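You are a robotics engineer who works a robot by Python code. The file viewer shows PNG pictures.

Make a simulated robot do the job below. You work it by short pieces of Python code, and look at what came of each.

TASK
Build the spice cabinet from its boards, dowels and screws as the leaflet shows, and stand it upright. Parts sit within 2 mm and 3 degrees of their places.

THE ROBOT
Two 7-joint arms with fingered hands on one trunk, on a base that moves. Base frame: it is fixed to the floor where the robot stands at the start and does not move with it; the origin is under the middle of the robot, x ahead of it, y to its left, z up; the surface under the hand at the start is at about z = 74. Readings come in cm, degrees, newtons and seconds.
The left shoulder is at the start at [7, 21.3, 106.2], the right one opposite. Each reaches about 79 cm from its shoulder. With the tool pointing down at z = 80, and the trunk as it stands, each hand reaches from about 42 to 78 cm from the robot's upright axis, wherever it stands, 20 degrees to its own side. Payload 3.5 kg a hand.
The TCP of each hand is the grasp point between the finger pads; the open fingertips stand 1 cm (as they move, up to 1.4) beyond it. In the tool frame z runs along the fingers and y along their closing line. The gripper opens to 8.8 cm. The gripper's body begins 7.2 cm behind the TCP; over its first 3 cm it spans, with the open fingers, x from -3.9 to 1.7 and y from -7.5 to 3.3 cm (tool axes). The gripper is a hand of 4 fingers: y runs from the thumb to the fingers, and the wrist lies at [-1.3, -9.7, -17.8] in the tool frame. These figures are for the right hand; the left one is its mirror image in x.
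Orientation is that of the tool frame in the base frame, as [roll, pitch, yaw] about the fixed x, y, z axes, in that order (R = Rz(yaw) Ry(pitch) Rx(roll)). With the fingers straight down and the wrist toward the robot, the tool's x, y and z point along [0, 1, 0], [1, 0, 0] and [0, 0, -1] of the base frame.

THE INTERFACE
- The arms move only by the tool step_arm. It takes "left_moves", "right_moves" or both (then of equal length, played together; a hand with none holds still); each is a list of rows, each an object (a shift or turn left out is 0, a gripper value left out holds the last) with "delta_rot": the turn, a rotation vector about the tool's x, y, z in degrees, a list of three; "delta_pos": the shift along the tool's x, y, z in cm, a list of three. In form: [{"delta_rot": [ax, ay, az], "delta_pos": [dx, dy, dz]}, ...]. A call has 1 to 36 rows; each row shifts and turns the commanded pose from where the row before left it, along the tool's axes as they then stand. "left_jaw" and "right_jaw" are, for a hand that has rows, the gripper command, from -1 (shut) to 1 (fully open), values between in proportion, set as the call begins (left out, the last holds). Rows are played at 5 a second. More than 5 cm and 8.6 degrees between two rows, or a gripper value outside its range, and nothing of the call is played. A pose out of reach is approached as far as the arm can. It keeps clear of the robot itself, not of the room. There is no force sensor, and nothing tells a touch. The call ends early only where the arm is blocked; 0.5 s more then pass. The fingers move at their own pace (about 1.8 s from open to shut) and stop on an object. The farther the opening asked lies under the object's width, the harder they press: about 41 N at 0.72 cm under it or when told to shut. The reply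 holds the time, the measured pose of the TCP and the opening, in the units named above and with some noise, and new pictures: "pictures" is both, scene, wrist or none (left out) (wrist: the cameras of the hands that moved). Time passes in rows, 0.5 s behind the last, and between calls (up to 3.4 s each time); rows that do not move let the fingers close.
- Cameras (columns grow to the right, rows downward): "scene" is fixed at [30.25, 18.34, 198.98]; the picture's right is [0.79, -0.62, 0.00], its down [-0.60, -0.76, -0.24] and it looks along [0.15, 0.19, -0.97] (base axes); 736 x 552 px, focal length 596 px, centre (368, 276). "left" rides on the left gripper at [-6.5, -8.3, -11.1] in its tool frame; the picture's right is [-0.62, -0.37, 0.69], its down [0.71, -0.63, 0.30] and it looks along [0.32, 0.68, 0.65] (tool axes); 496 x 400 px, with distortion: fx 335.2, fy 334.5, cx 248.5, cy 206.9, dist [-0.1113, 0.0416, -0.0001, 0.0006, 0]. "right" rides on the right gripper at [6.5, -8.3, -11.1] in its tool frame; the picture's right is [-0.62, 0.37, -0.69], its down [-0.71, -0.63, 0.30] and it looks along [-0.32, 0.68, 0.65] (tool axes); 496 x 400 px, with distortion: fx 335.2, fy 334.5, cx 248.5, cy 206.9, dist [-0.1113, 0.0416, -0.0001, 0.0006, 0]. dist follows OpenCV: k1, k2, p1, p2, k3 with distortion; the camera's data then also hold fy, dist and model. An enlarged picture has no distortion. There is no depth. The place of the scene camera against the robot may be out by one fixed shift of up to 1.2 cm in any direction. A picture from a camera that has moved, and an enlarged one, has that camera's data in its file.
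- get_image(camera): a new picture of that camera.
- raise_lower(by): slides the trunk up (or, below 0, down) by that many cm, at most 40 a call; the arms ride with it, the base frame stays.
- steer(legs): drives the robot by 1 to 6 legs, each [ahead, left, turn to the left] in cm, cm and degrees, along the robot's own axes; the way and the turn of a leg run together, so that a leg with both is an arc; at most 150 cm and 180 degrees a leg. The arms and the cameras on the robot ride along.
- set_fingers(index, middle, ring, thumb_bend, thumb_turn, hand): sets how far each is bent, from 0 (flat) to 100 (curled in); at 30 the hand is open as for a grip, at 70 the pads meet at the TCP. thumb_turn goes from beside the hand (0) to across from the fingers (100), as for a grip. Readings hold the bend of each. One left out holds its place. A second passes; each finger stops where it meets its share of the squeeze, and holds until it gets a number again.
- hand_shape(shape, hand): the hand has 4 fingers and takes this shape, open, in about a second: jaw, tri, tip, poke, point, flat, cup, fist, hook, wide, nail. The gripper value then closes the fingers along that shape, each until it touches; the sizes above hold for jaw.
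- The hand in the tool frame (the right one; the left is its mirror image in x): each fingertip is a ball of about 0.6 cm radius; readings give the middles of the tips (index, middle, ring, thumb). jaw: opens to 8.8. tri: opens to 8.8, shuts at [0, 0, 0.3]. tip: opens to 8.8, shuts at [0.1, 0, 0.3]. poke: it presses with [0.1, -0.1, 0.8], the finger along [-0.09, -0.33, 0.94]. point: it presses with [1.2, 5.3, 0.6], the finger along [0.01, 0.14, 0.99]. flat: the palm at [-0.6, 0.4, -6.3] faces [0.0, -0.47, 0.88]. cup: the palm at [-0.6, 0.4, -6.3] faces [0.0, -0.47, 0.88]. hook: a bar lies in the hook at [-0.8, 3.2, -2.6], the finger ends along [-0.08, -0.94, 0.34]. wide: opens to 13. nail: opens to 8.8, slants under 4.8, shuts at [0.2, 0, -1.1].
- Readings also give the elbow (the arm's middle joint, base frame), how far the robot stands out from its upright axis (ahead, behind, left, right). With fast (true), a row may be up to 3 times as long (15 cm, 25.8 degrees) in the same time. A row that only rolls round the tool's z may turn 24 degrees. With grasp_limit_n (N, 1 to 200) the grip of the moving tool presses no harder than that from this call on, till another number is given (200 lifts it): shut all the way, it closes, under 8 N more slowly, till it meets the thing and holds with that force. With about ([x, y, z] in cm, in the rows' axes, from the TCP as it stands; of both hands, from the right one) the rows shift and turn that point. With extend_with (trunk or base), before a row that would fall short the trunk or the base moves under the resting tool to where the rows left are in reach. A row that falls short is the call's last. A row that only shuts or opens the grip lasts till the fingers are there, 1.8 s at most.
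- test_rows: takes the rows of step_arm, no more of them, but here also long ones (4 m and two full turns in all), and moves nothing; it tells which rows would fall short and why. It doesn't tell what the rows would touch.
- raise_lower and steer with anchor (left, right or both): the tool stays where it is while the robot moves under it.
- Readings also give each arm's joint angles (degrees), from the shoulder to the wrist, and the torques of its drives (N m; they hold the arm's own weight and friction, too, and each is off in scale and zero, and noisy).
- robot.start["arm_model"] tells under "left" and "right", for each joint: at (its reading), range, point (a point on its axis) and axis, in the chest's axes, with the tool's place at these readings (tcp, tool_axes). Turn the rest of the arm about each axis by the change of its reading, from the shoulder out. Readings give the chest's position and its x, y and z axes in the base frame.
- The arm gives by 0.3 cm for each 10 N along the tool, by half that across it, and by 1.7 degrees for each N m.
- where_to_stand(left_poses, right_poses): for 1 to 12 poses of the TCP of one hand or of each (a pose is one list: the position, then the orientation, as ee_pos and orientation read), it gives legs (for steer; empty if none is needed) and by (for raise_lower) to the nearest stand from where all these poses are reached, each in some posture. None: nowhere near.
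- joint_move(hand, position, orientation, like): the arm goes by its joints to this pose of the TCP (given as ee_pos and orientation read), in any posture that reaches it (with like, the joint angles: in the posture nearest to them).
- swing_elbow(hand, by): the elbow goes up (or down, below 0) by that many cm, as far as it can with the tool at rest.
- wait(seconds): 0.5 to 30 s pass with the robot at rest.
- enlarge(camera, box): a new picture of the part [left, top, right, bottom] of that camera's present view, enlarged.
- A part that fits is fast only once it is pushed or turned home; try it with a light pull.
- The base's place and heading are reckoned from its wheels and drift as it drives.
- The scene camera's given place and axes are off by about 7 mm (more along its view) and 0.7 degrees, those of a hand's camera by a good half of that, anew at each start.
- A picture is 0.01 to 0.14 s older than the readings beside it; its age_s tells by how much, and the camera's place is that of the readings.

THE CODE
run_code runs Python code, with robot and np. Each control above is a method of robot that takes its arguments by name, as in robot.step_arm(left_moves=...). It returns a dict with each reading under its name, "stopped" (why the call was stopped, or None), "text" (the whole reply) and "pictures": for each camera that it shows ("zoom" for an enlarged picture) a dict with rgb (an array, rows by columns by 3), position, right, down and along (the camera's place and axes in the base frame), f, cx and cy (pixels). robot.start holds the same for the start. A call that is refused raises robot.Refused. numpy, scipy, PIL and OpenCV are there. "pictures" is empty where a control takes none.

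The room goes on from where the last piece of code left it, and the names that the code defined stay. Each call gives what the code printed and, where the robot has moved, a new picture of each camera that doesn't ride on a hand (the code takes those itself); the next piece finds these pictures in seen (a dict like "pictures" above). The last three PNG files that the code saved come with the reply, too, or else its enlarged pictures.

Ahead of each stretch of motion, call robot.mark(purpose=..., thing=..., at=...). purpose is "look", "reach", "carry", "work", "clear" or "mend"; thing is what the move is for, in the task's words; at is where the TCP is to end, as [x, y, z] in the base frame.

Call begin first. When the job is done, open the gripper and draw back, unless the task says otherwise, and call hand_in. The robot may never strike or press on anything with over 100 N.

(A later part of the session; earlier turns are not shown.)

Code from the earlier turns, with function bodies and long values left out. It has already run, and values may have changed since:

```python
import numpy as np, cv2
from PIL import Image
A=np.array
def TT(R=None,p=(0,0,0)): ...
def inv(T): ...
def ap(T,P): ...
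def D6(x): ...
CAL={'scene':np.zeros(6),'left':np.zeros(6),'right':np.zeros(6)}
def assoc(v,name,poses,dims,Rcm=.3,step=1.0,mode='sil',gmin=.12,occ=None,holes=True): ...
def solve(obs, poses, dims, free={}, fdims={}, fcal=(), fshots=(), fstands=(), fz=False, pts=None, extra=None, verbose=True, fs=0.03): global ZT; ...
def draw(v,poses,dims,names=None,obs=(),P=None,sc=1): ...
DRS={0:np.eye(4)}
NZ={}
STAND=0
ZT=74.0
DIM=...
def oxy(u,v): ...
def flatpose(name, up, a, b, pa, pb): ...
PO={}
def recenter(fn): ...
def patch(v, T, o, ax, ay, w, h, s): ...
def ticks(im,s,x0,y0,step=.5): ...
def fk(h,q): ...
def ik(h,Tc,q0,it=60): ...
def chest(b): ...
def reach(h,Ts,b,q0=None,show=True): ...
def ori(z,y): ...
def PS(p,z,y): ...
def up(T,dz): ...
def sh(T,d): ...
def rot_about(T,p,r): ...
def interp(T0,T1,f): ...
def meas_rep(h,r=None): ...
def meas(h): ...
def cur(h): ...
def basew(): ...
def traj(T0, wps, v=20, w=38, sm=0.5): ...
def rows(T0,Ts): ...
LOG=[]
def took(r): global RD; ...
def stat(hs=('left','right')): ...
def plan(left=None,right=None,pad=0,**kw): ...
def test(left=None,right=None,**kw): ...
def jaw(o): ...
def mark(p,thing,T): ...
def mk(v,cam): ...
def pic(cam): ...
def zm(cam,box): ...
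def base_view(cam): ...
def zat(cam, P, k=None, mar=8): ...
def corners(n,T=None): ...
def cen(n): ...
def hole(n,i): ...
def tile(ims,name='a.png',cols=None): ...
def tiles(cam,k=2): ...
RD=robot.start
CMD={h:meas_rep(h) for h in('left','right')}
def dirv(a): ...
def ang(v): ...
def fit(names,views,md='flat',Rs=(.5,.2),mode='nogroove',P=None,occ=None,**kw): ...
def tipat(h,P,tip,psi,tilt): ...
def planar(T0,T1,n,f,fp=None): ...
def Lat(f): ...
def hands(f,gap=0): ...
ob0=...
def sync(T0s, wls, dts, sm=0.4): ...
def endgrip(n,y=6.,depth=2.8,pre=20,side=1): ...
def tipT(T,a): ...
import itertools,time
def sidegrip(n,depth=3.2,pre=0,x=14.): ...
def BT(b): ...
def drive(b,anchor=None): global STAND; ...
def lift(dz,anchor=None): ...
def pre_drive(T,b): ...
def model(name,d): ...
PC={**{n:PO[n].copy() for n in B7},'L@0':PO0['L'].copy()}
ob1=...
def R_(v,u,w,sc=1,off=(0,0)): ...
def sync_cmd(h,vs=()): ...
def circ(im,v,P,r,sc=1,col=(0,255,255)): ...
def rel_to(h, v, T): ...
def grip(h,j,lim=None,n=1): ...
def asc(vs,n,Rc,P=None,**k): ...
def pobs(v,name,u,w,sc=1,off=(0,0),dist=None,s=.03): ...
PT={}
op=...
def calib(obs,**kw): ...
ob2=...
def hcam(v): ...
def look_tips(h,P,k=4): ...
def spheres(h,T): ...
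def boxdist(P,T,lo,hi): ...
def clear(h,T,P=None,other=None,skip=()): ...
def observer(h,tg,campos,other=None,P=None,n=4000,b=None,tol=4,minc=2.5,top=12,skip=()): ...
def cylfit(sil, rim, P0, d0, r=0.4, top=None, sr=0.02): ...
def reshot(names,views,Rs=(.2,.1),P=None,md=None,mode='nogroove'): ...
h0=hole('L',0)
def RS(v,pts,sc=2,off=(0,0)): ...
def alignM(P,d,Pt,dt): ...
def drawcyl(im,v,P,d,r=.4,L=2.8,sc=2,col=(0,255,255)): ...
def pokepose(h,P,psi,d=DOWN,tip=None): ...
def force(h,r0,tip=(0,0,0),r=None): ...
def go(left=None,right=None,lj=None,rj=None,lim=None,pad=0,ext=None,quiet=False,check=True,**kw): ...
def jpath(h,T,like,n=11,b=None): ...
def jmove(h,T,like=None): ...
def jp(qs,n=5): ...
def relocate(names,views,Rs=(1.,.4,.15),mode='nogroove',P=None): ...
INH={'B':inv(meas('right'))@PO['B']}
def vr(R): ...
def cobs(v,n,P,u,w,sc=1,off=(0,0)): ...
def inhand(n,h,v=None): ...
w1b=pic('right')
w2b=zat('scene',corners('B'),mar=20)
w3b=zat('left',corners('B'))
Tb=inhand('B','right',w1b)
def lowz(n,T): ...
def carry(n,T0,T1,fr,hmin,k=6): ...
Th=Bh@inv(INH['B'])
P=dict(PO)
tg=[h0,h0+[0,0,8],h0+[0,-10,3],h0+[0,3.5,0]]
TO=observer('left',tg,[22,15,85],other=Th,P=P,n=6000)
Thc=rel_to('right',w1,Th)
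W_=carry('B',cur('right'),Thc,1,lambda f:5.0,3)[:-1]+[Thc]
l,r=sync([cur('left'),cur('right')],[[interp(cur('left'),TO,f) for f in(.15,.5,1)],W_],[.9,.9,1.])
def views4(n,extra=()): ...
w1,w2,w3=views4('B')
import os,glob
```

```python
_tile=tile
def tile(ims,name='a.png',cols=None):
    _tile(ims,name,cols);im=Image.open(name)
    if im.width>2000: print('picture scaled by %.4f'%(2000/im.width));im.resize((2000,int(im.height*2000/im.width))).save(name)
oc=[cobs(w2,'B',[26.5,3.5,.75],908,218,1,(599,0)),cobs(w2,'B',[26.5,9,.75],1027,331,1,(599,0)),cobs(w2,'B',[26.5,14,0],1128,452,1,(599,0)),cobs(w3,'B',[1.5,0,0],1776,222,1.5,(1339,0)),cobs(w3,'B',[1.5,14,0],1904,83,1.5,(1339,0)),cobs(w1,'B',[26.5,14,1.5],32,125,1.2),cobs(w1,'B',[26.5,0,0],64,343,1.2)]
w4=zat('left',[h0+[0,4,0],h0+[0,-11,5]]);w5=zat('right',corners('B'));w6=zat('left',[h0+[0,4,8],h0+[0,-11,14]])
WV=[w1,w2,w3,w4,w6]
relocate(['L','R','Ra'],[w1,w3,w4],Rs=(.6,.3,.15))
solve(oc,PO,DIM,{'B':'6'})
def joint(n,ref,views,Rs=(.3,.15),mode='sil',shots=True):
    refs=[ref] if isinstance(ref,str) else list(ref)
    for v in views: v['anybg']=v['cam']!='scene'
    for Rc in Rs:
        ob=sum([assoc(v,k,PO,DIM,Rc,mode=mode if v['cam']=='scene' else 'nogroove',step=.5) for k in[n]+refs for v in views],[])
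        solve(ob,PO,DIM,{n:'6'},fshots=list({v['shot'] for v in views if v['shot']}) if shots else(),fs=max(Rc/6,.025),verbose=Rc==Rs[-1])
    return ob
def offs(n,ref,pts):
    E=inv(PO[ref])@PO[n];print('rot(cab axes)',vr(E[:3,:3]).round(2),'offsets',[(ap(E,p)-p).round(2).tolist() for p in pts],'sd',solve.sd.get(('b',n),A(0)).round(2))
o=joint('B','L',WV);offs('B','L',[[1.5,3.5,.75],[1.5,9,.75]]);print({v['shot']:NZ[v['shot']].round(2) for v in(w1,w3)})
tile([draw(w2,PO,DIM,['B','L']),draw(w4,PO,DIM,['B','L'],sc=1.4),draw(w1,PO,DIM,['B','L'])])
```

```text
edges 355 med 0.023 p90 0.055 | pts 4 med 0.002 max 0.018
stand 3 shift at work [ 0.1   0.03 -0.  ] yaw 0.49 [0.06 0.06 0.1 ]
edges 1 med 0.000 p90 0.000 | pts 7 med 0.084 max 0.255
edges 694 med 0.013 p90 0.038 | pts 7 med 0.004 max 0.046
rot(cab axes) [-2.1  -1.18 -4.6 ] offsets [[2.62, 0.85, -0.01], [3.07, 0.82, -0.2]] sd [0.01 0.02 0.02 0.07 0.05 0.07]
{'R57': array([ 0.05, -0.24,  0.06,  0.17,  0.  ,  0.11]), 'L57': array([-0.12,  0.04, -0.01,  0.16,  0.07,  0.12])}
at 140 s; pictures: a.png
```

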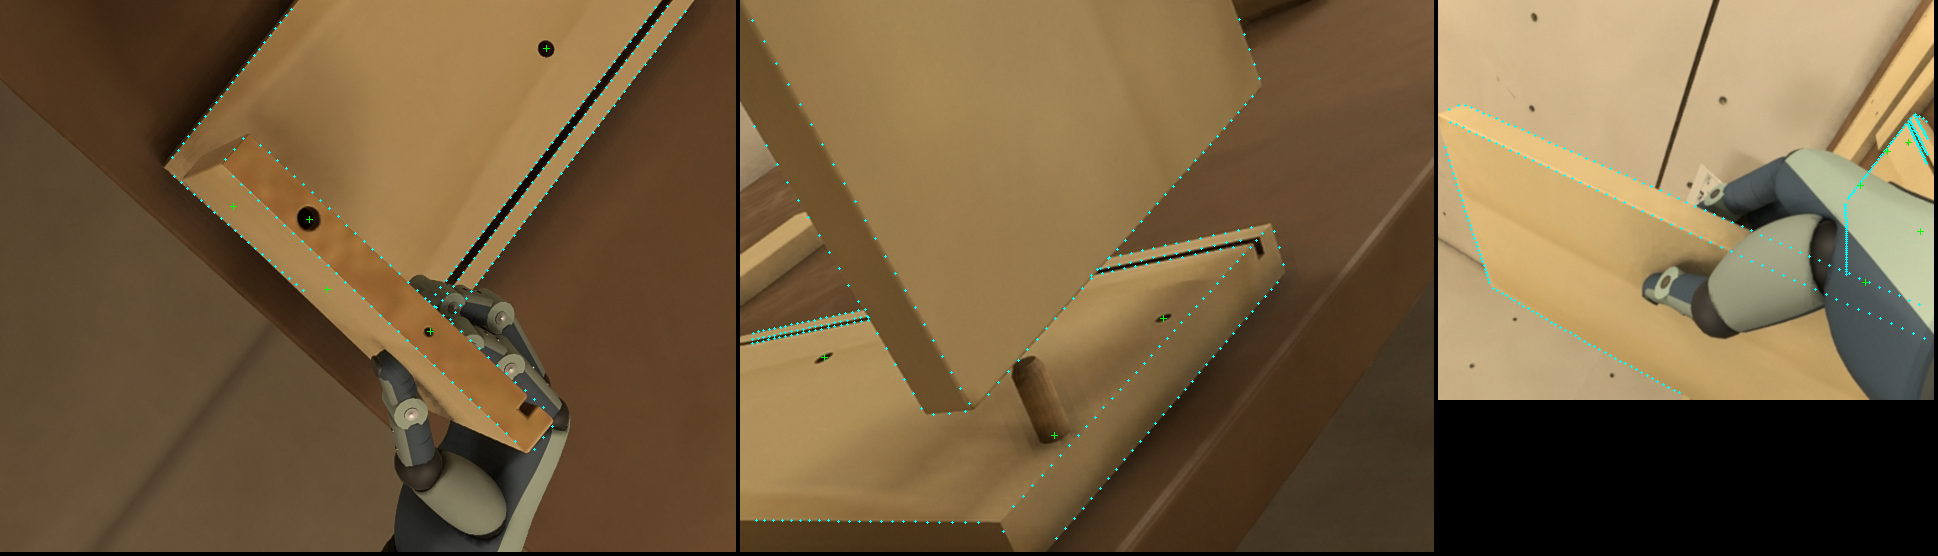

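```python
def ren(obs,m):
    out=[]
    for a in obs:
        a=dict(a);a['b']=m.get(a['b'],a['b']);out.append(a)
    return out
GOB=ob0+ob1+ob2+op
PC['L']=PO['L'].copy();PC['B@2']=PO['B'].copy();GOB+=ren(o,{'B':'B@2'});SIX={'B@2'}
P=dict(PO);P['B']=hcam(w1b)@Tb
oo=sum([assoc(v,k,P,DIM,.35,mode='nogroove',step=.7) for k in('B','S','K','R') for v in(w1b,w2b,w3b)],[]);PC['B@1']=P['B'];GOB+=ren(oo,{'B':'B@1'});SIX.add('B@1')
def calib(obs,**kw):
    solve(obs,PC,DIM,{n:'6' if n in SIX else 'flat' for n in {a['b'] for a in obs if a['k'] in 'eh'}},fcal=CAL.keys(),fz=True,fshots=list({a['v']['shot'] for a in obs if a['v']['shot']}),fstands=sorted({a['v']['stand'] for a in obs if a['v']['cam']!='scene'}-{0}),pts=PT,**kw)
    print(round(ZT,2),{k:v.round(2).tolist() for k,v in CAL.items()},solve.sd['z'].round(2),solve.sd[('c','left')].round(2),solve.sd[('c','right')].round(2))
t0=time.time();calib(GOB,fs=.06);print(time.time()-t0,{k:v.round(2).tolist() for k,v in NZ.items() if k in {a['v']['shot'] for a in GOB}})
for n in('L','R','T','S','Ra','K','blk'): PO[n]=PC[n].copy()
PO['B']=PC['B@2'].copy();h0=hole('L',0)
o=joint('B','L',WV);offs('B','L',[[1.5,3.5,.75],[1.5,9,.75]])
```

```text
edges 3883 med 0.012 p90 0.036 | pts 87 med 0.007 max 0.109
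73.98 {'scene': [0.44, 0.39, 0.74, 0.87, -0.63, 0.28], 'left': [0.04, 0.13, 0.04, 0.25, 0.11, 0.22], 'right': [0.04, -0.01, -0.19, 0.08, 0.08, 0.09]} [0.04] [0.05 0.05 0.05 0.06 0.05 0.06] [0.05 0.05 0.04 0.06 0.05 0.05]
65.68224310874939 {'L0': [0.05, 0.03, 0.11, 0.08, -0.07, -0.03], 'R0': [0.03, 0.03, -0.01, -0.02, 0.08, -0.02], 'R2': [-0.08, 0.09, -0.01, -0.04, -0.02, 0.05], 'R3': [0.01, -0.04, -0.01, 0.01, -0.08, -0.09], 'R8': [-0.01, -0.06, -0.05, 0.02, 0.01, -0.04], 'L8': [0.05, -0.01, -0.0, -0.13, 0.07, -0.06], 'R12': [0.07, 0.06, 0.05, -0.04, 0.06, 0.03], 'L12': [0.02, 0.0, 0.07, 0.01, -0.01, 0.05], 'L18': [-0.1, -0.08, -0.06, -0.08, 0.02, 0.06], 'L13': [-0.01, 0.03, -0.07, -0.05, 0.01, -0.0], 'L57': [0.0, 0.05, -0.02, 0.19, 0.1, 0.01], 'R57': [-0.01, -0.04, 0.0, 0.06, -0.04, 0.07], 'R53': [-0.01, -0.04, 0.03, -0.01, 0.0, -0.01], 'L53': [-0.02, -0.03, -0.01, -0.02, -0.11, 0.01]}
edges 695 med 0.013 p90 0.037 | pts 7 med 0.006 max 0.039
rot(cab axes) [-2.13 -1.29 -4.56] offsets [[2.65, 0.82, -0.03], [3.09, 0.8, -0.23]] sd [0.01 0.02 0.02 0.06 0.05 0.07]
at 140 s; pictures: none, as the robot has not moved
```

```python
def bring(n,ref,h,dx,speed=3,extra=(0,0,0,0,0,0),**k):
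    Tt=PO[ref]@TT(None,[dx,0,0])@D6(A(extra,float));M=Tt@inv(PO[n]);go(**{h:[(M@cur(h),speed)]},pad=1,**k);PO[n]=Tt
def look_B():
    return [pic('right'),zat('scene',corners('B'),mar=25),pic('left'),zat('left',[h0+[0,4,0],h0+[0,-11,5]]),zat('left',[h0+[0,4,8],h0+[0,-11,14]])]
bring('B','L','right',2.45)
WV=look_B();o=joint('B','L',WV,Rs=(.6,.3,.15));offs('B','L',[[1.5,3.5,.75],[1.5,9,.75]])
tile([draw(WV[1],PO,DIM,['B','L']),draw(WV[3],PO,DIM,['B','L'],sc=1.4)])
```

```text
right t 141 p [ 37.26 -10.54  90.54] dp [ 0.36 -0.28  0.04] dr [-0.1  -0.18 -0.04] open 0.46 q [42, 54, 124, 91, -30, -30, 8] elb [ -1. -31.  80.]
edges 675 med 0.013 p90 0.038 | pts 6 med 0.009 max 0.048
rot(cab axes) [-0.03 -1.31 -1.84] offsets [[2.38, 0.45, -0.36], [2.56, 0.45, -0.36]] sd [0.01 0.02 0.02 0.07 0.05 0.07]
at 141 s; pictures: scene, a.png
```

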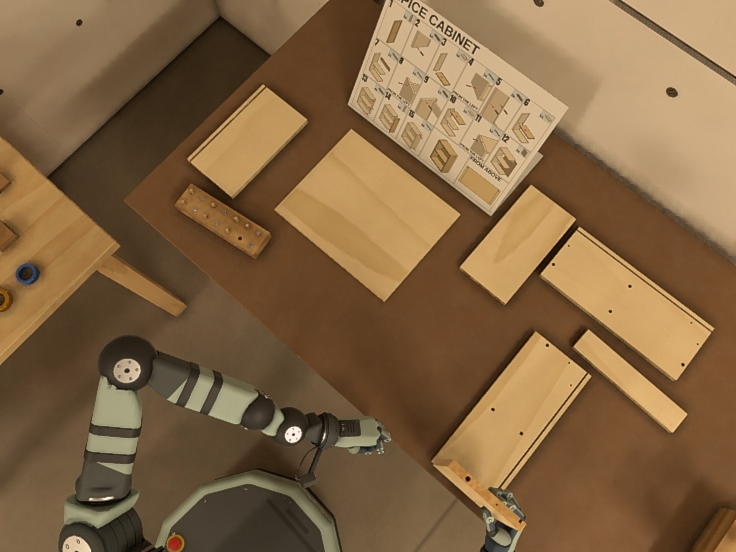

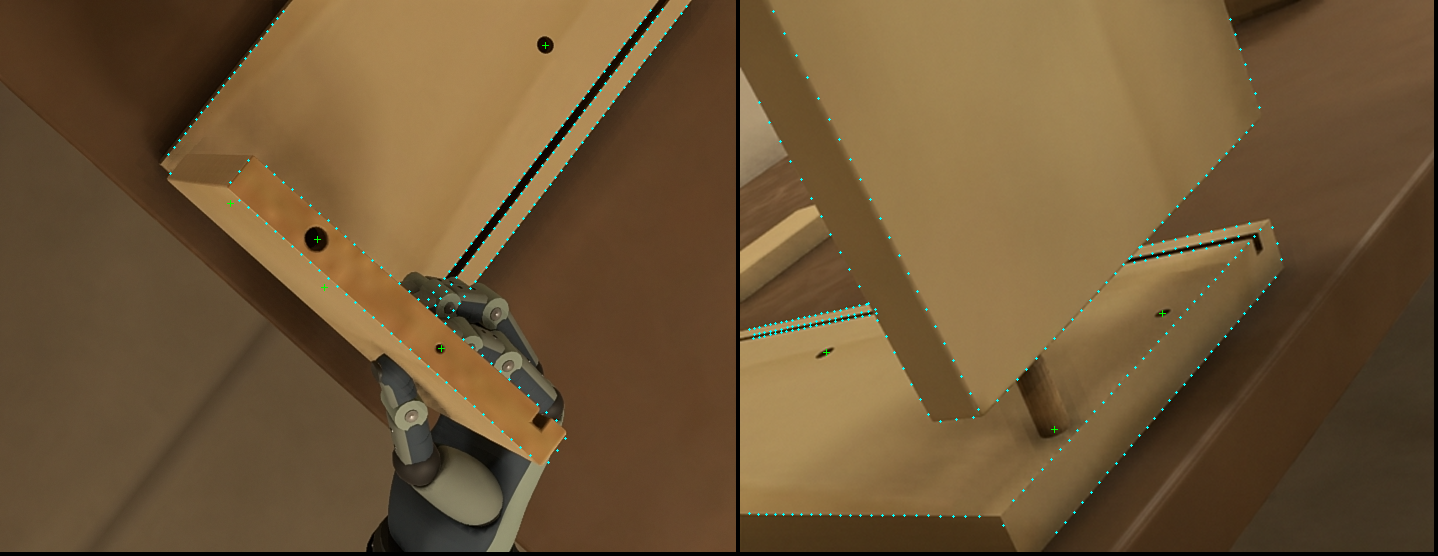

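```python
print([l_['time_s'] for l_ in LOG[-3:]],RD['right_fingertips'],RD['right_bend'])
def lin(h,Ts,ns):
    o_=[];T0=cur(h)
    for T,n in zip(Ts,ns): o_+=[interp(T0,T,(k+1)/n) for k in range(n)];T0=T
    return A(o_)
def aim(n,ref,h,dx,creep=(0,0,0)):
    Tt=PO[ref]@TT(None,[dx,0,0]);Tn=Tt@inv(PO[n])@cur(h)
    return rot_about(Tn,(Tt@inv(PO[n])@meas(h))[:3,3],-PO[ref][:3,:3]@A(creep,float)),Tt
Tn,Tt=aim('B','L','right',2.25,(0,0,-1.05));t0=RD['time_s']
go(right=lin('right',[Tn],[3]));PO['B']=Tt;print(RD['time_s']-t0,RD['right_fingertips'])
WV=look_B();o=joint('B','L',WV,Rs=(.6,.3,.15));offs('B','L',[[1.5,3.5,.75],[1.5,9,.75]])
tile([draw(WV[1],PO,DIM,['B','L']),draw(WV[3],PO,DIM,['B','L'],sc=1.4)])
```

```text
[134.8, 139.6, 141.2] [[0.58, 0.8, 0.34], [-1.07, 0.77, 0.29], [-2.31, 0.63, -0.01], [0.13, -1.2, 0.19]] [67.0, 68.0, 69.0, 64.0, 100.0]
right t 142 p [ 37.24 -10.45  90.29] dp [ 0.27 -0.24  0.13] dr [-0.29  0.21 -0.04] open 0.46 q [40, 52, 125, 90, -33, -30, 9] elb [ -0. -30.  79.]
0.9000000000000057 [[0.58, 0.8, 0.34], [-1.07, 0.77, 0.29], [-2.31, 0.63, -0.01], [0.13, -1.2, 0.19]]
edges 769 med 0.014 p90 0.049 | pts 5 med 0.009 max 0.067
rot(cab axes) [ 0.   -0.47  1.31] offsets [[2.45, -0.29, -0.15], [2.33, -0.29, -0.15]] sd [0.01 0.02 0.02 0.07 0.05 0.06]
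at 142 s; pictures: scene, a.png
```

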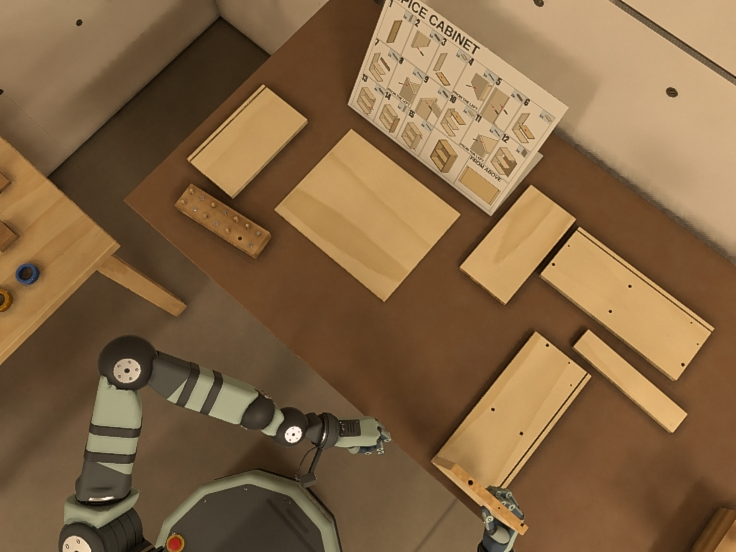

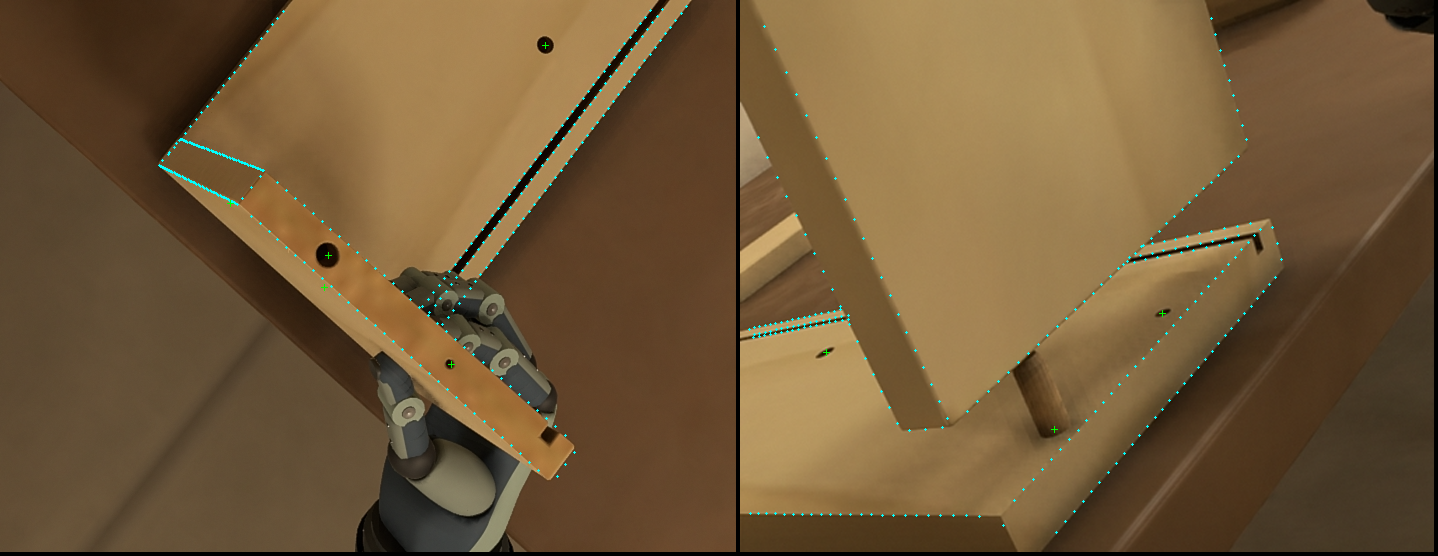

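```python
Tn,Tt=aim('B','L','right',2.2)
go(right=lin('right',[Tn],[3]),pad=1);PO['B']=Tt;print(RD['right_fingertips'])
WV=look_B();o=joint('B','L',WV,Rs=(.6,.3,.15));offs('B','L',[[1.5,3.5,.75],[1.5,9,.75]])
tile([draw(WV[1],PO,DIM,['B','L']),draw(WV[3],PO,DIM,['B','L'],sc=1.4)])
```

```text
right t 143 p [ 37.34 -10.41  90.25] dp [ 0.32 -0.19  0.18] dr [0.24 0.29 0.27] open 0.46 q [41, 52, 125, 89, -32, -31, 9] elb [ -0. -31.  79.]
[[0.57, 0.93, 0.38], [-1.07, 0.77, 0.29], [-2.31, 0.63, -0.01], [0.13, -1.2, 0.19]]
edges 798 med 0.014 p90 0.043 | pts 5 med 0.009 max 0.059
rot(cab axes) [0.37 0.04 0.29] offsets [[2.2, -0.1, 0.01], [2.18, -0.1, 0.05]] sd [0.01 0.02 0.02 0.07 0.04 0.06]
at 143 s; pictures: scene, a.png
```

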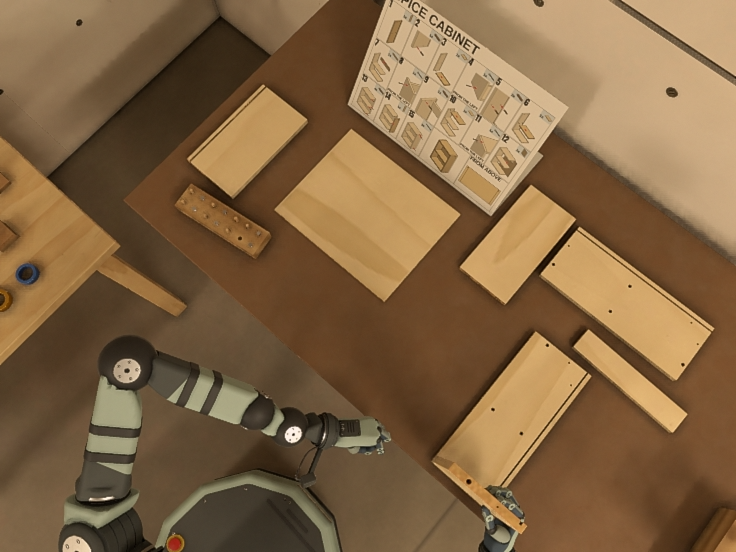

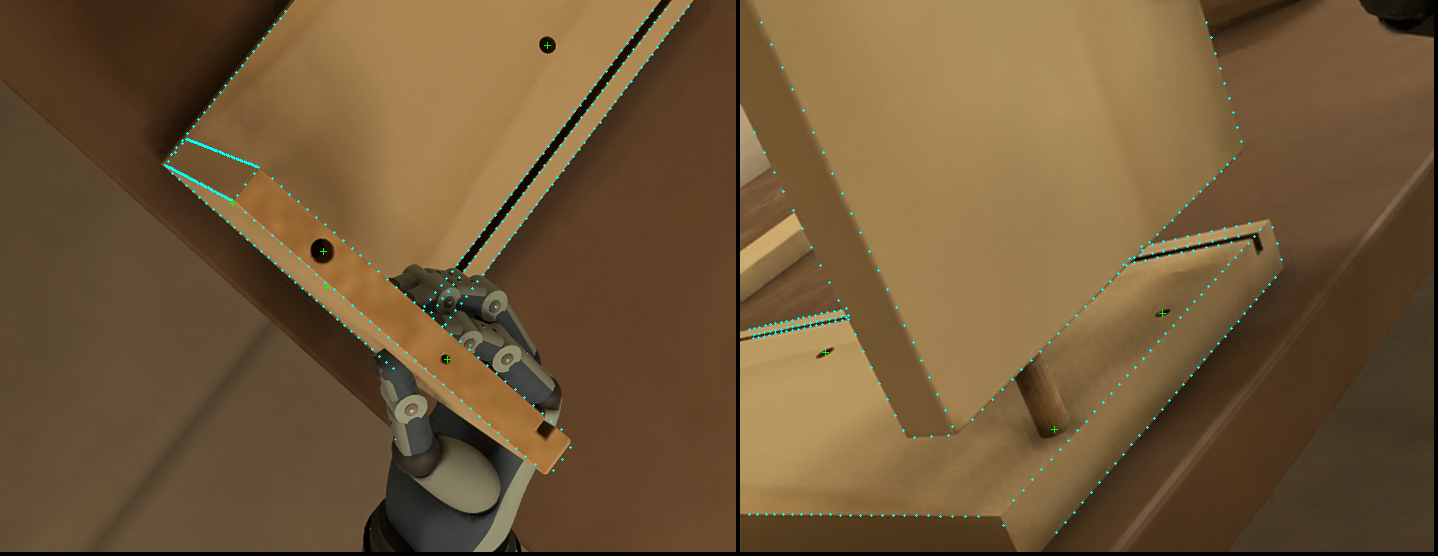

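```python
Tn,Tt=aim('B','L','right',2.15);r0=RD
mark('work','bottom board',up(Tn,-2))
go(right=lin('right',[Tn,up(Tn,-.9)],[1,5]));PO['B']=up(Tt,-.7);print(RD['right_fingertips'],force('right',r0))
WV=look_B();o=joint('B','L',WV,Rs=(.6,.3,.15));offs('B','L',[[1.5,3.5,.75],[1.5,9,.75]])
tile([draw(WV[1],PO,DIM,['B','L']),draw(WV[3],PO,DIM,['B','L'],sc=1.4)])
```

```text
right t 144 p [ 37.31 -10.59  89.52] dp [ 0.34 -0.34  0.37] dr [ 0.05 -0.19 -0.04] open 0.51 q [40, 52, 124, 88, -33, -32, 8] elb [ -1. -31.  79.]
[[0.57, 0.93, 0.38], [-1.07, 0.77, 0.29], [-2.31, 0.63, -0.01], [0.13, -1.2, 0.19]] [-0.2  3.5 -5.6]
edges 791 med 0.015 p90 0.036 | pts 4 med 0.006 max 0.071
rot(cab axes) [-0.16  0.26  0.01] offsets [[1.6, 0.14, 0.06], [1.6, 0.14, 0.05]] sd [0.01 0.02 0.02 0.07 0.04 0.06]
at 145 s; pictures: scene, a.png
```

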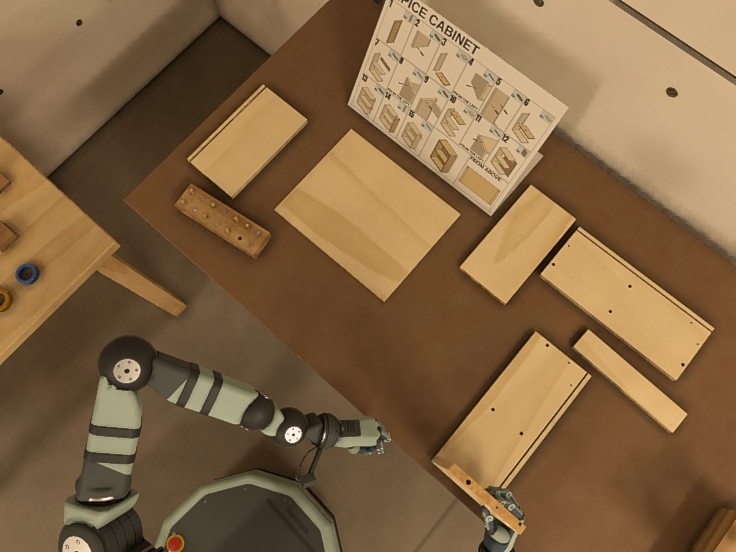

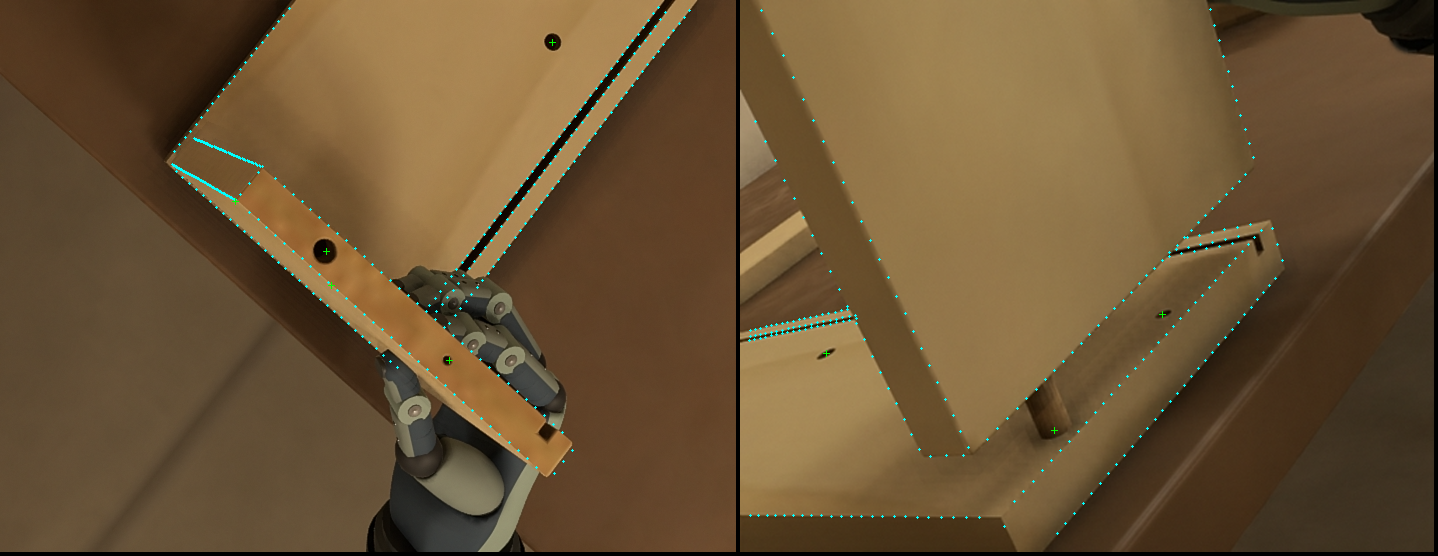

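```python
sync_cmd('left',WV)
pt=ap(PO['B'],[26.5,4.6,.75]);Tp_=pokepose('left',pt+[0,0,1.0],-45);print(pt)
m=interp(cur('left'),Tp_,.7);m[:3,3]=[33,9,102]
mark('work','bottom board',up(Tp_,-2.6))
go(left=[m,up(Tp_,2),(Tp_,6)],pad=1);print(RD['left_fingertips'][0])
w3=zat('left',pt,k=2);w2=zat('scene',pt,k=8)
tipw=ap(hcam(w3),w3['tips'][0]);print(ap(inv(PO['B']),tipw))
tile([circ(draw(w3,PO,DIM,['B'],sc=1.4),w3,tipw,.55,1.4),circ(draw(w2,PO,DIM,['B']),w2,tipw,.55)])
```

```text
[ 37.09139576  -4.66528437 102.08149606]
left t 148 p [ 37.07  -4.18 103.82] dp [-0.03  0.24 -0.04] dr [-0.07 -0.01 -0.02] open 0.02 q [142, 0, 60, 66, 26, -26, -30] elb [  9.  31. 115.]
[-0.25, -0.15, 0.24]
[28.03148177  4.32507112  0.46311339]
at 148 s; pictures: scene, a.png
```

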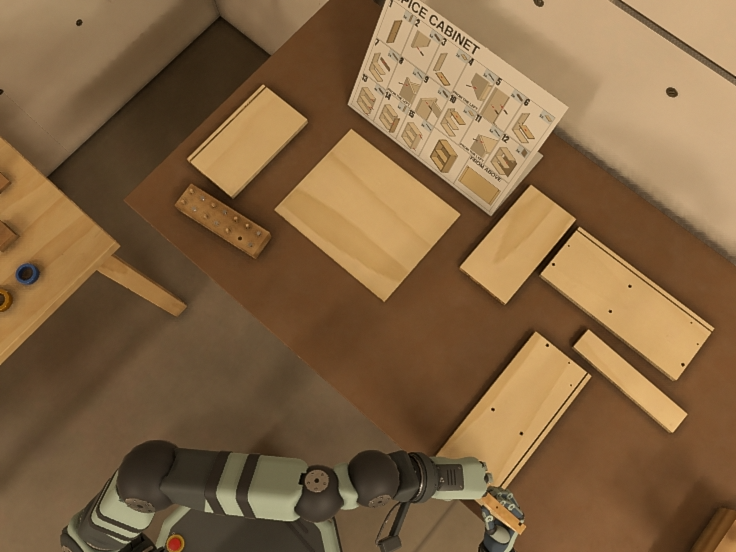

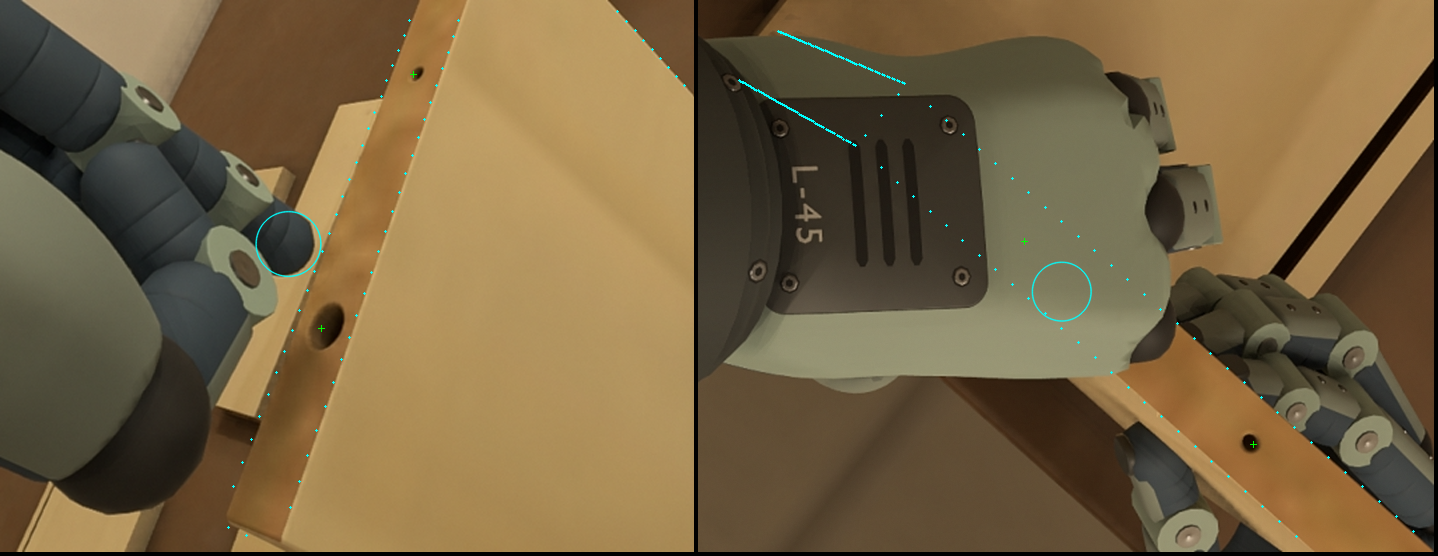

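```python
r0=RD;Lc=sh(cur('left'),[.22,-.25,0]);Rc=cur('right').copy()
go(left=lin('left',[up(Lc,-.9),up(Lc,-1.5),up(Lc,-3.0)],[3,2,6]),right=lin('right',[Rc,Rc,up(Rc,-1.1)],[3,2,6]),pad=1)
print(force('left',r0),force('right',r0),RD['left_fingertips'][0])
PO['B']=up(PO['B'],-1.2)
WV=[pic('right'),pic('left'),zat('left',pt,k=2),zat('scene',corners('B'),mar=25)];o=joint('B','L',WV,Rs=(.6,.3,.15));offs('B','L',[[1.5,3.5,.75],[1.5,9,.75]])
tile([draw(WV[1],PO,DIM,['B','L'],sc=1.4),draw(WV[3],PO,DIM,['B','L'])])
```

```text
left t 151 p [ 37.21  -4.42 101.89] dp [-0.11  0.25  1.03] dr [-0.73 -0.76 -0.13] open 0.02 q [140, 1, 62, 70, 27, -21, -31] elb [ 10.  31. 115.]
right t 151 p [ 37.23 -10.61  88.8 ] dp [ 0.26 -0.35  0.75] dr [ 0.3  -0.49 -0.04] open 0.5 q [40, 51, 124, 87, -34, -33, 8] elb [ -0. -30.  78.]
[  0.4  -1.4 -14.6] [ 1.3  1.5 -4.2] [-0.19, 0.17, 0.32]
edges 452 med 0.009 p90 0.034 | pts 4 med 0.019 max 0.068
rot(cab axes) [-0.96 -0.05  0.27] offsets [[0.86, 0.08, 0.01], [0.83, 0.08, -0.09]] sd [0.01 0.03 0.04 0.09 0.06 0.1 ]
at 151 s; pictures: scene, a.png
```

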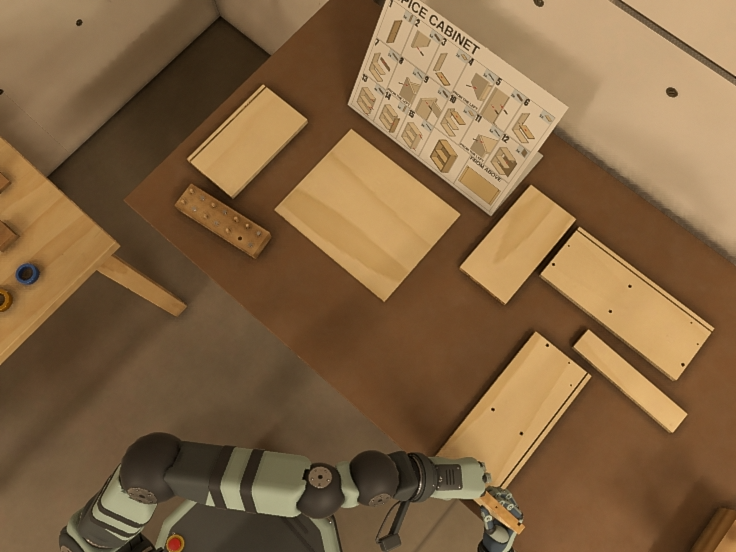

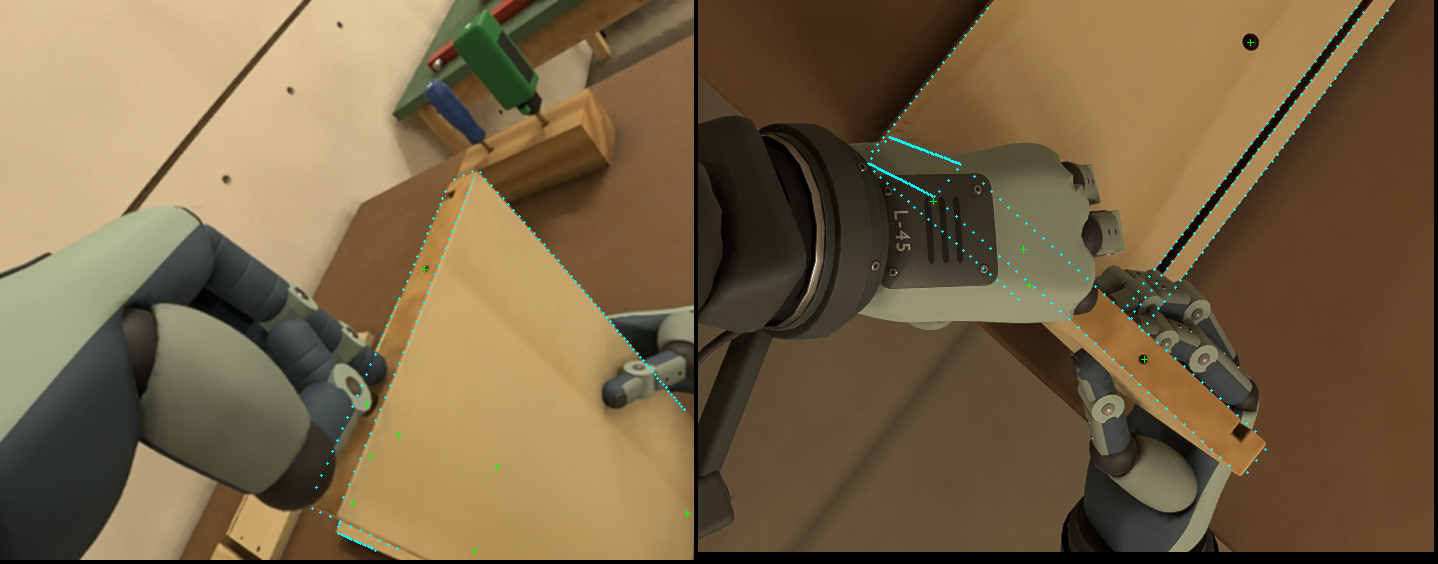

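```python
vt1=zm('left',[290,0,440,120]);vt2=zm('left',[320,0,420,100])
Lc=cur('left').copy();Rc=cur('right').copy()
go(left=lin('left',[sh(Lc,[.1,-.1,-1.6])],[7]),right=lin('right',[sh(Rc,[.18,0,-.7])],[7]),pad=1)
print(force('left',r0),force('right',r0),RD['left_fingertips'][0])
PO['B']=up(PO['B'],-.8)
WV=[pic('right'),pic('left'),zat('left',pt,k=2),zat('scene',corners('B'),mar=25),zat('left',[h0+[0,4,0],h0+[0,-5,0]],k=2.5)];o=joint('B','L',WV,Rs=(.5,.3,.15));offs('B','L',[[1.5,3.5,.75],[1.5,9,.75]])
tile([draw(WV[4],PO,DIM,[],sc=1.2),draw(WV[3],PO,DIM,['B','L']),cv2.resize(vt1['rgb'],None,fx=1.2,fy=1.2)])
```

```text
left t 153 p [ 37.16  -4.38 101.35] dp [-0.26  0.39  2.09] dr [-1.45 -1.3  -0.05] open 0.02 q [139, 2, 62, 71, 26, -18, -31] elb [ 11.  31. 114.]
right t 153 p [ 37.27 -10.55  88.15] dp [ 0.12 -0.3   0.8 ] dr [ 0.36 -0.7  -0.01] open 0.5 q [40, 50, 124, 85, -34, -34, 8] elb [ -0. -30.  78.]
[ -0.7  -0.3 -25.9] [ 2.4  2.9 -5.3] [-0.22, 0.13, 0.3]
edges 479 med 0.009 p90 0.035 | pts 4 med 0.047 max 0.071
rot(cab axes) [-0.49 -0.16  0.35] offsets [[0.26, 0.1, 0.03], [0.23, 0.1, -0.02]] sd [0.01 0.03 0.04 0.08 0.05 0.09]
at 153 s; pictures: scene, a.png
```

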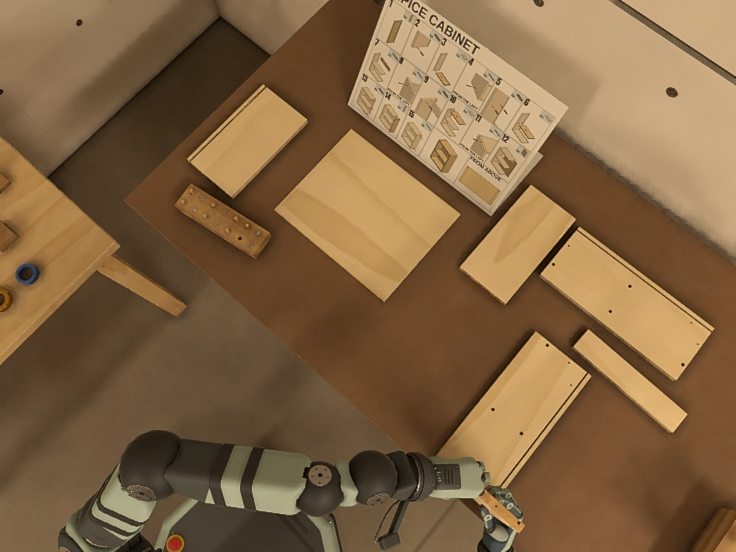

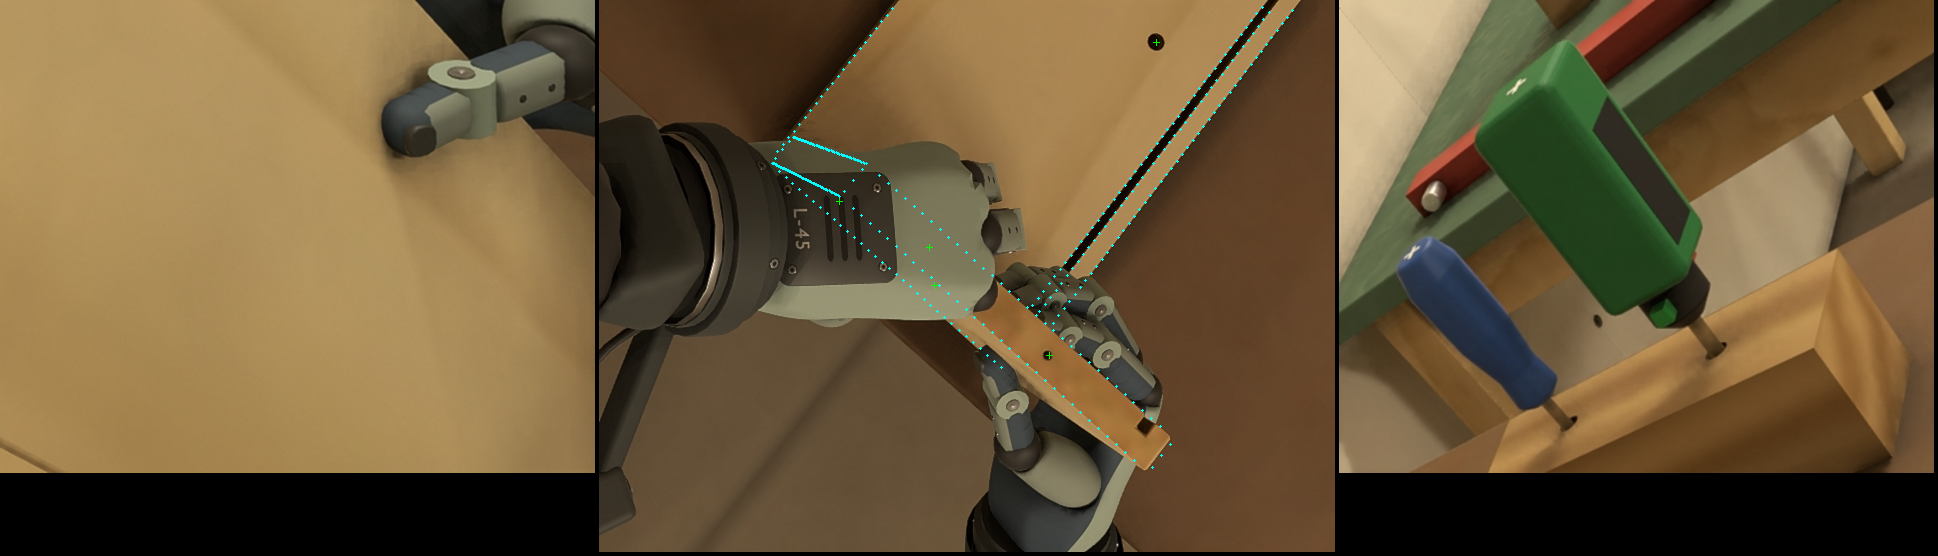

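```python
for r_ in(r0,LOG[-2],LOG[-1]): print(r_['left_joint torques'],r_['chest position'],r_['chest axes'][0],r_['left_ee_pos'])
T_,P_,X_=fk('left',RD['left_joint angles']);print((np.cross(X_,(T_[:3,3]-P_)/100)@A([0,0,-1.])).round(3))
C_=TT(A(RD['chest axes']).T,RD['chest position']);print((C_@T_)[:3,3])
```

```text
[12.74, 4.05, 3.38, -5.1, -0.71, 0.48, 0.02] [-20.12, 10.87, 92.98] [0.995, 0.0997, -0.0029] [37.14, 2.91, 103.82]
[5.45, -0.41, 0.23, 0.04, 0.9, -1.17, -0.12] [-20.41, 10.86, 92.99] [0.995, 0.0996, -0.0004] [37.32, 2.7, 101.89]
[0.04, -3.33, -2.8, 4.35, 2.47, -2.76, -0.28] [-20.53, 10.73, 92.9] [0.995, 0.0996, 0.0014] [37.26, 2.73, 101.35]
[-0.498 -0.267 -0.244  0.36   0.129 -0.119 -0.013]
[ 37.19068392   2.42913304 101.39244901]
at 153 s; pictures: none, as the robot has not moved
```

```python
Lc=cur('left').copy();Rc=cur('right').copy()
go(left=lin('left',[sh(Lc,[.15,-.15,-1.4])],[6]),right=lin('right',[sh(Rc,[.08,0,-.15])],[6]),pad=1)
print(force('left',r0),force('right',r0),RD['left_fingertips'][0])
PO['B']=up(PO['B'],-.25)
WV=[pic('right'),pic('left'),zat('left',pt,k=2),zat('scene',corners('B'),mar=25),zat('left',[h0+[0,4,0],h0+[0,0,0]],k=4)];o=joint('B','L',WV,Rs=(.3,.15));offs('B','L',[[1.5,3.5,.75],[1.5,9,.75]])
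tile([draw(WV[4],PO,DIM,[],sc=1.2),draw(WV[1],PO,DIM,['B','L'],sc=1.2)])
```

```text
time_s: 154.2
left_ee_pos: [37.32, 2.66, 101.09]
left_orientation: [157.7, 5.0, 53.4]
left_opening: 0.02
left_shape: poke
left_bend: [70.0, 93.0, 95.0, 100.0, 100.0]
left_fingertips: [[-0.22, 0.13, 0.3], [0.66, -0.36, -3.83], [2.0, -0.57, -4.51], [-0.51, -0.31, -3.38]]
left_joint angles: [138.8, 2.2, 61.9, 72.3, 25.2, -16.7, -31.1]
left_joint torqu ... s allow a turn about the tool's z of: [120.0, -50.0]
trunk travel left (down, up): [-49.2, 34.8]
robot x, y, heading: [-20.79, 10.9, 5.7]
stands out: [61.7, 26.5, 27.8, 49.6]
chest position: [-20.82, 10.83, 92.97]
chest axes: [[0.995, 0.0998, 0.003], [-0.0998, 0.995, 0.0001], [-0.003, -0.0004, 1.0]]
left t 154 p [ 37.21  -4.46 101.09] dp [-0.36  0.46  3.23] dr [-2.04 -2.13  0.14] open 0.02 q [139, 2, 62, 72, 25, -17, -31] elb [ 11.  32. 114.]
right t 154 p [ 37.25 -10.51  87.93] dp [ 0.02 -0.26  0.73] dr [ 0.29 -0.56 -0.06] open 0.49 q [40, 49, 124, 84, -34, -35, 8] elb [  0. -30.  78.]
Traceback (most recent call last):
  File "code89", line 3, in <module>
    go(left=lin('left',[sh(Lc,[.15,-.15,-1.4])],[6]),right=lin('right',[sh(Rc,[.08,0,-.15])],[6]),pad=1)
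    ~~^^^^^^^^^^^^^^^^^^^^^^^^^^^^^^^^^^^^^^^^^^^^^^^^^^^^^^^^^^^^^^^^^^^^^^^^^^^^^^^^^^^^^^^^^^^^^^^^^^
  File "code55", line 22, in go
    raise RuntimeError('stopped')
RuntimeError: stopped
at 154 s; pictures: scene
```

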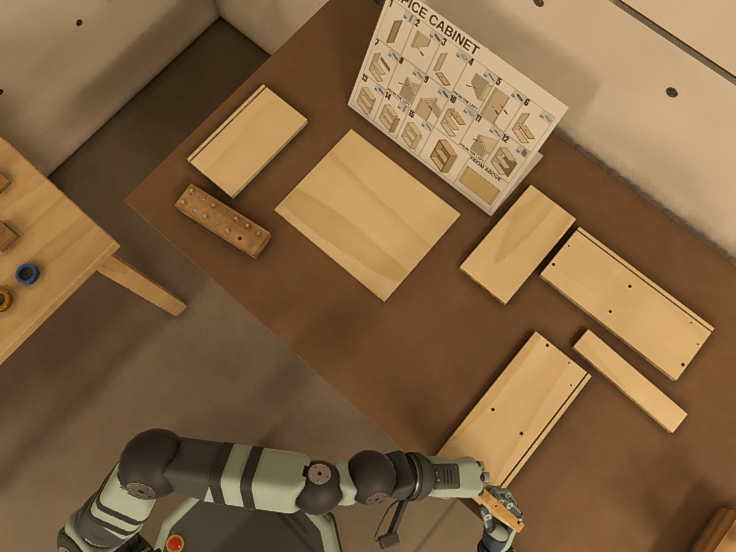

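```python
print([l_ for l_ in RD['text'].split('\n') if not l_.split(':')[0].replace('left_','').replace('right_','') in('time_s','ee_pos','orientation','opening','shape','bend','fingertips','joint angles','joint torques','elbow','chest position','chest axes','stands out','robot x, y, heading')],RD['stopped'])
CMD['left']=inv(DRS[STAND])@sh(Lc,[.15,-.15,-1.4]);CMD['right']=inv(DRS[STAND])@sh(Rc,[.08,0,-.15])
def go(left=None,right=None,lj=None,rj=None,lim=None,pad=0,ext=None,quiet=False,check=True,**kw):
    P=plan(left,right,pad,**kw);n=len(list(P.values())[0]);k=int(np.ceil(n/36));m=int(np.ceil(n/k))
    if check and not ext:
        ii=list(range(n-1,-1,-k))[::-1];r=robot.test_rows(**{h+'_moves':rows(cur(h),[x[i] for i in ii]) for h,x in P.items()})
        if 'every row is in reach' not in r['text']: raise RuntimeError('not run, %d rows: '%n+r['text'][:420])
    for s in range(0,n,m):
        a={h+'_moves':rows(cur(h),x[s:s+m]) for h,x in P.items()}
        if s==0:
            if lj is not None: a['left_jaw']=lj
            if rj is not None: a['right_jaw']=rj
            if lim is not None: a['grasp_limit_n']=lim
        if ext: a['extend_with']=ext
        r=took(robot.step_arm(**a))
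        for h,x in P.items(): CMD[h]=inv(DRS[STAND])@x[s:s+m][-1]
        odd=[l for l in r['text'].split('\n') if 'short' in l or 'reach' in l or 'block' in l or 'stop' in l]
        if r.get('stopped') or odd:
            print(odd);stat(list(P));go.cmd=dict(CMD)
            for h in P: CMD[h]=meas_rep(h)
            raise RuntimeError('stopped')
    if not quiet: stat(list(P))
    return r
print(force('left',r0),force('right',r0),RD['left_fingertips'][0])
PO['B']=up(PO['B'],-.25)
WV=[pic('right'),pic('left'),zat('left',pt,k=2),zat('scene',corners('B'),mar=25),zat('left',[h0+[0,4,0],h0+[0,0,0]],k=4)];o=joint('B','L',WV,Rs=(.3,.15));offs('B','L',[[1.5,3.5,.75],[1.5,9,.75]])
tile([draw(WV[4],PO,DIM,[],sc=1.2),draw(WV[1],PO,DIM,['B','L'],sc=1.2)])
```

```text
["left joints allow a turn about the tool's z of: [60.0, -40.0]", "right joints allow a turn about the tool's z of: [120.0, -50.0]", 'trunk travel left (down, up): [-49.2, 34.8]'] None
[ -0.9  -1.6 -39.9] [ 0.1  3.6 -2.1] [-0.22, 0.13, 0.3]
edges 467 med 0.011 p90 0.038 | pts 4 med 0.012 max 0.057
rot(cab axes) [-0.54 -0.2   0.32] offsets [[-0.04, 0.11, 0.04], [-0.07, 0.11, -0.01]] sd [0.01 0.03 0.04 0.08 0.05 0.08]
at 154 s; pictures: a.png
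```

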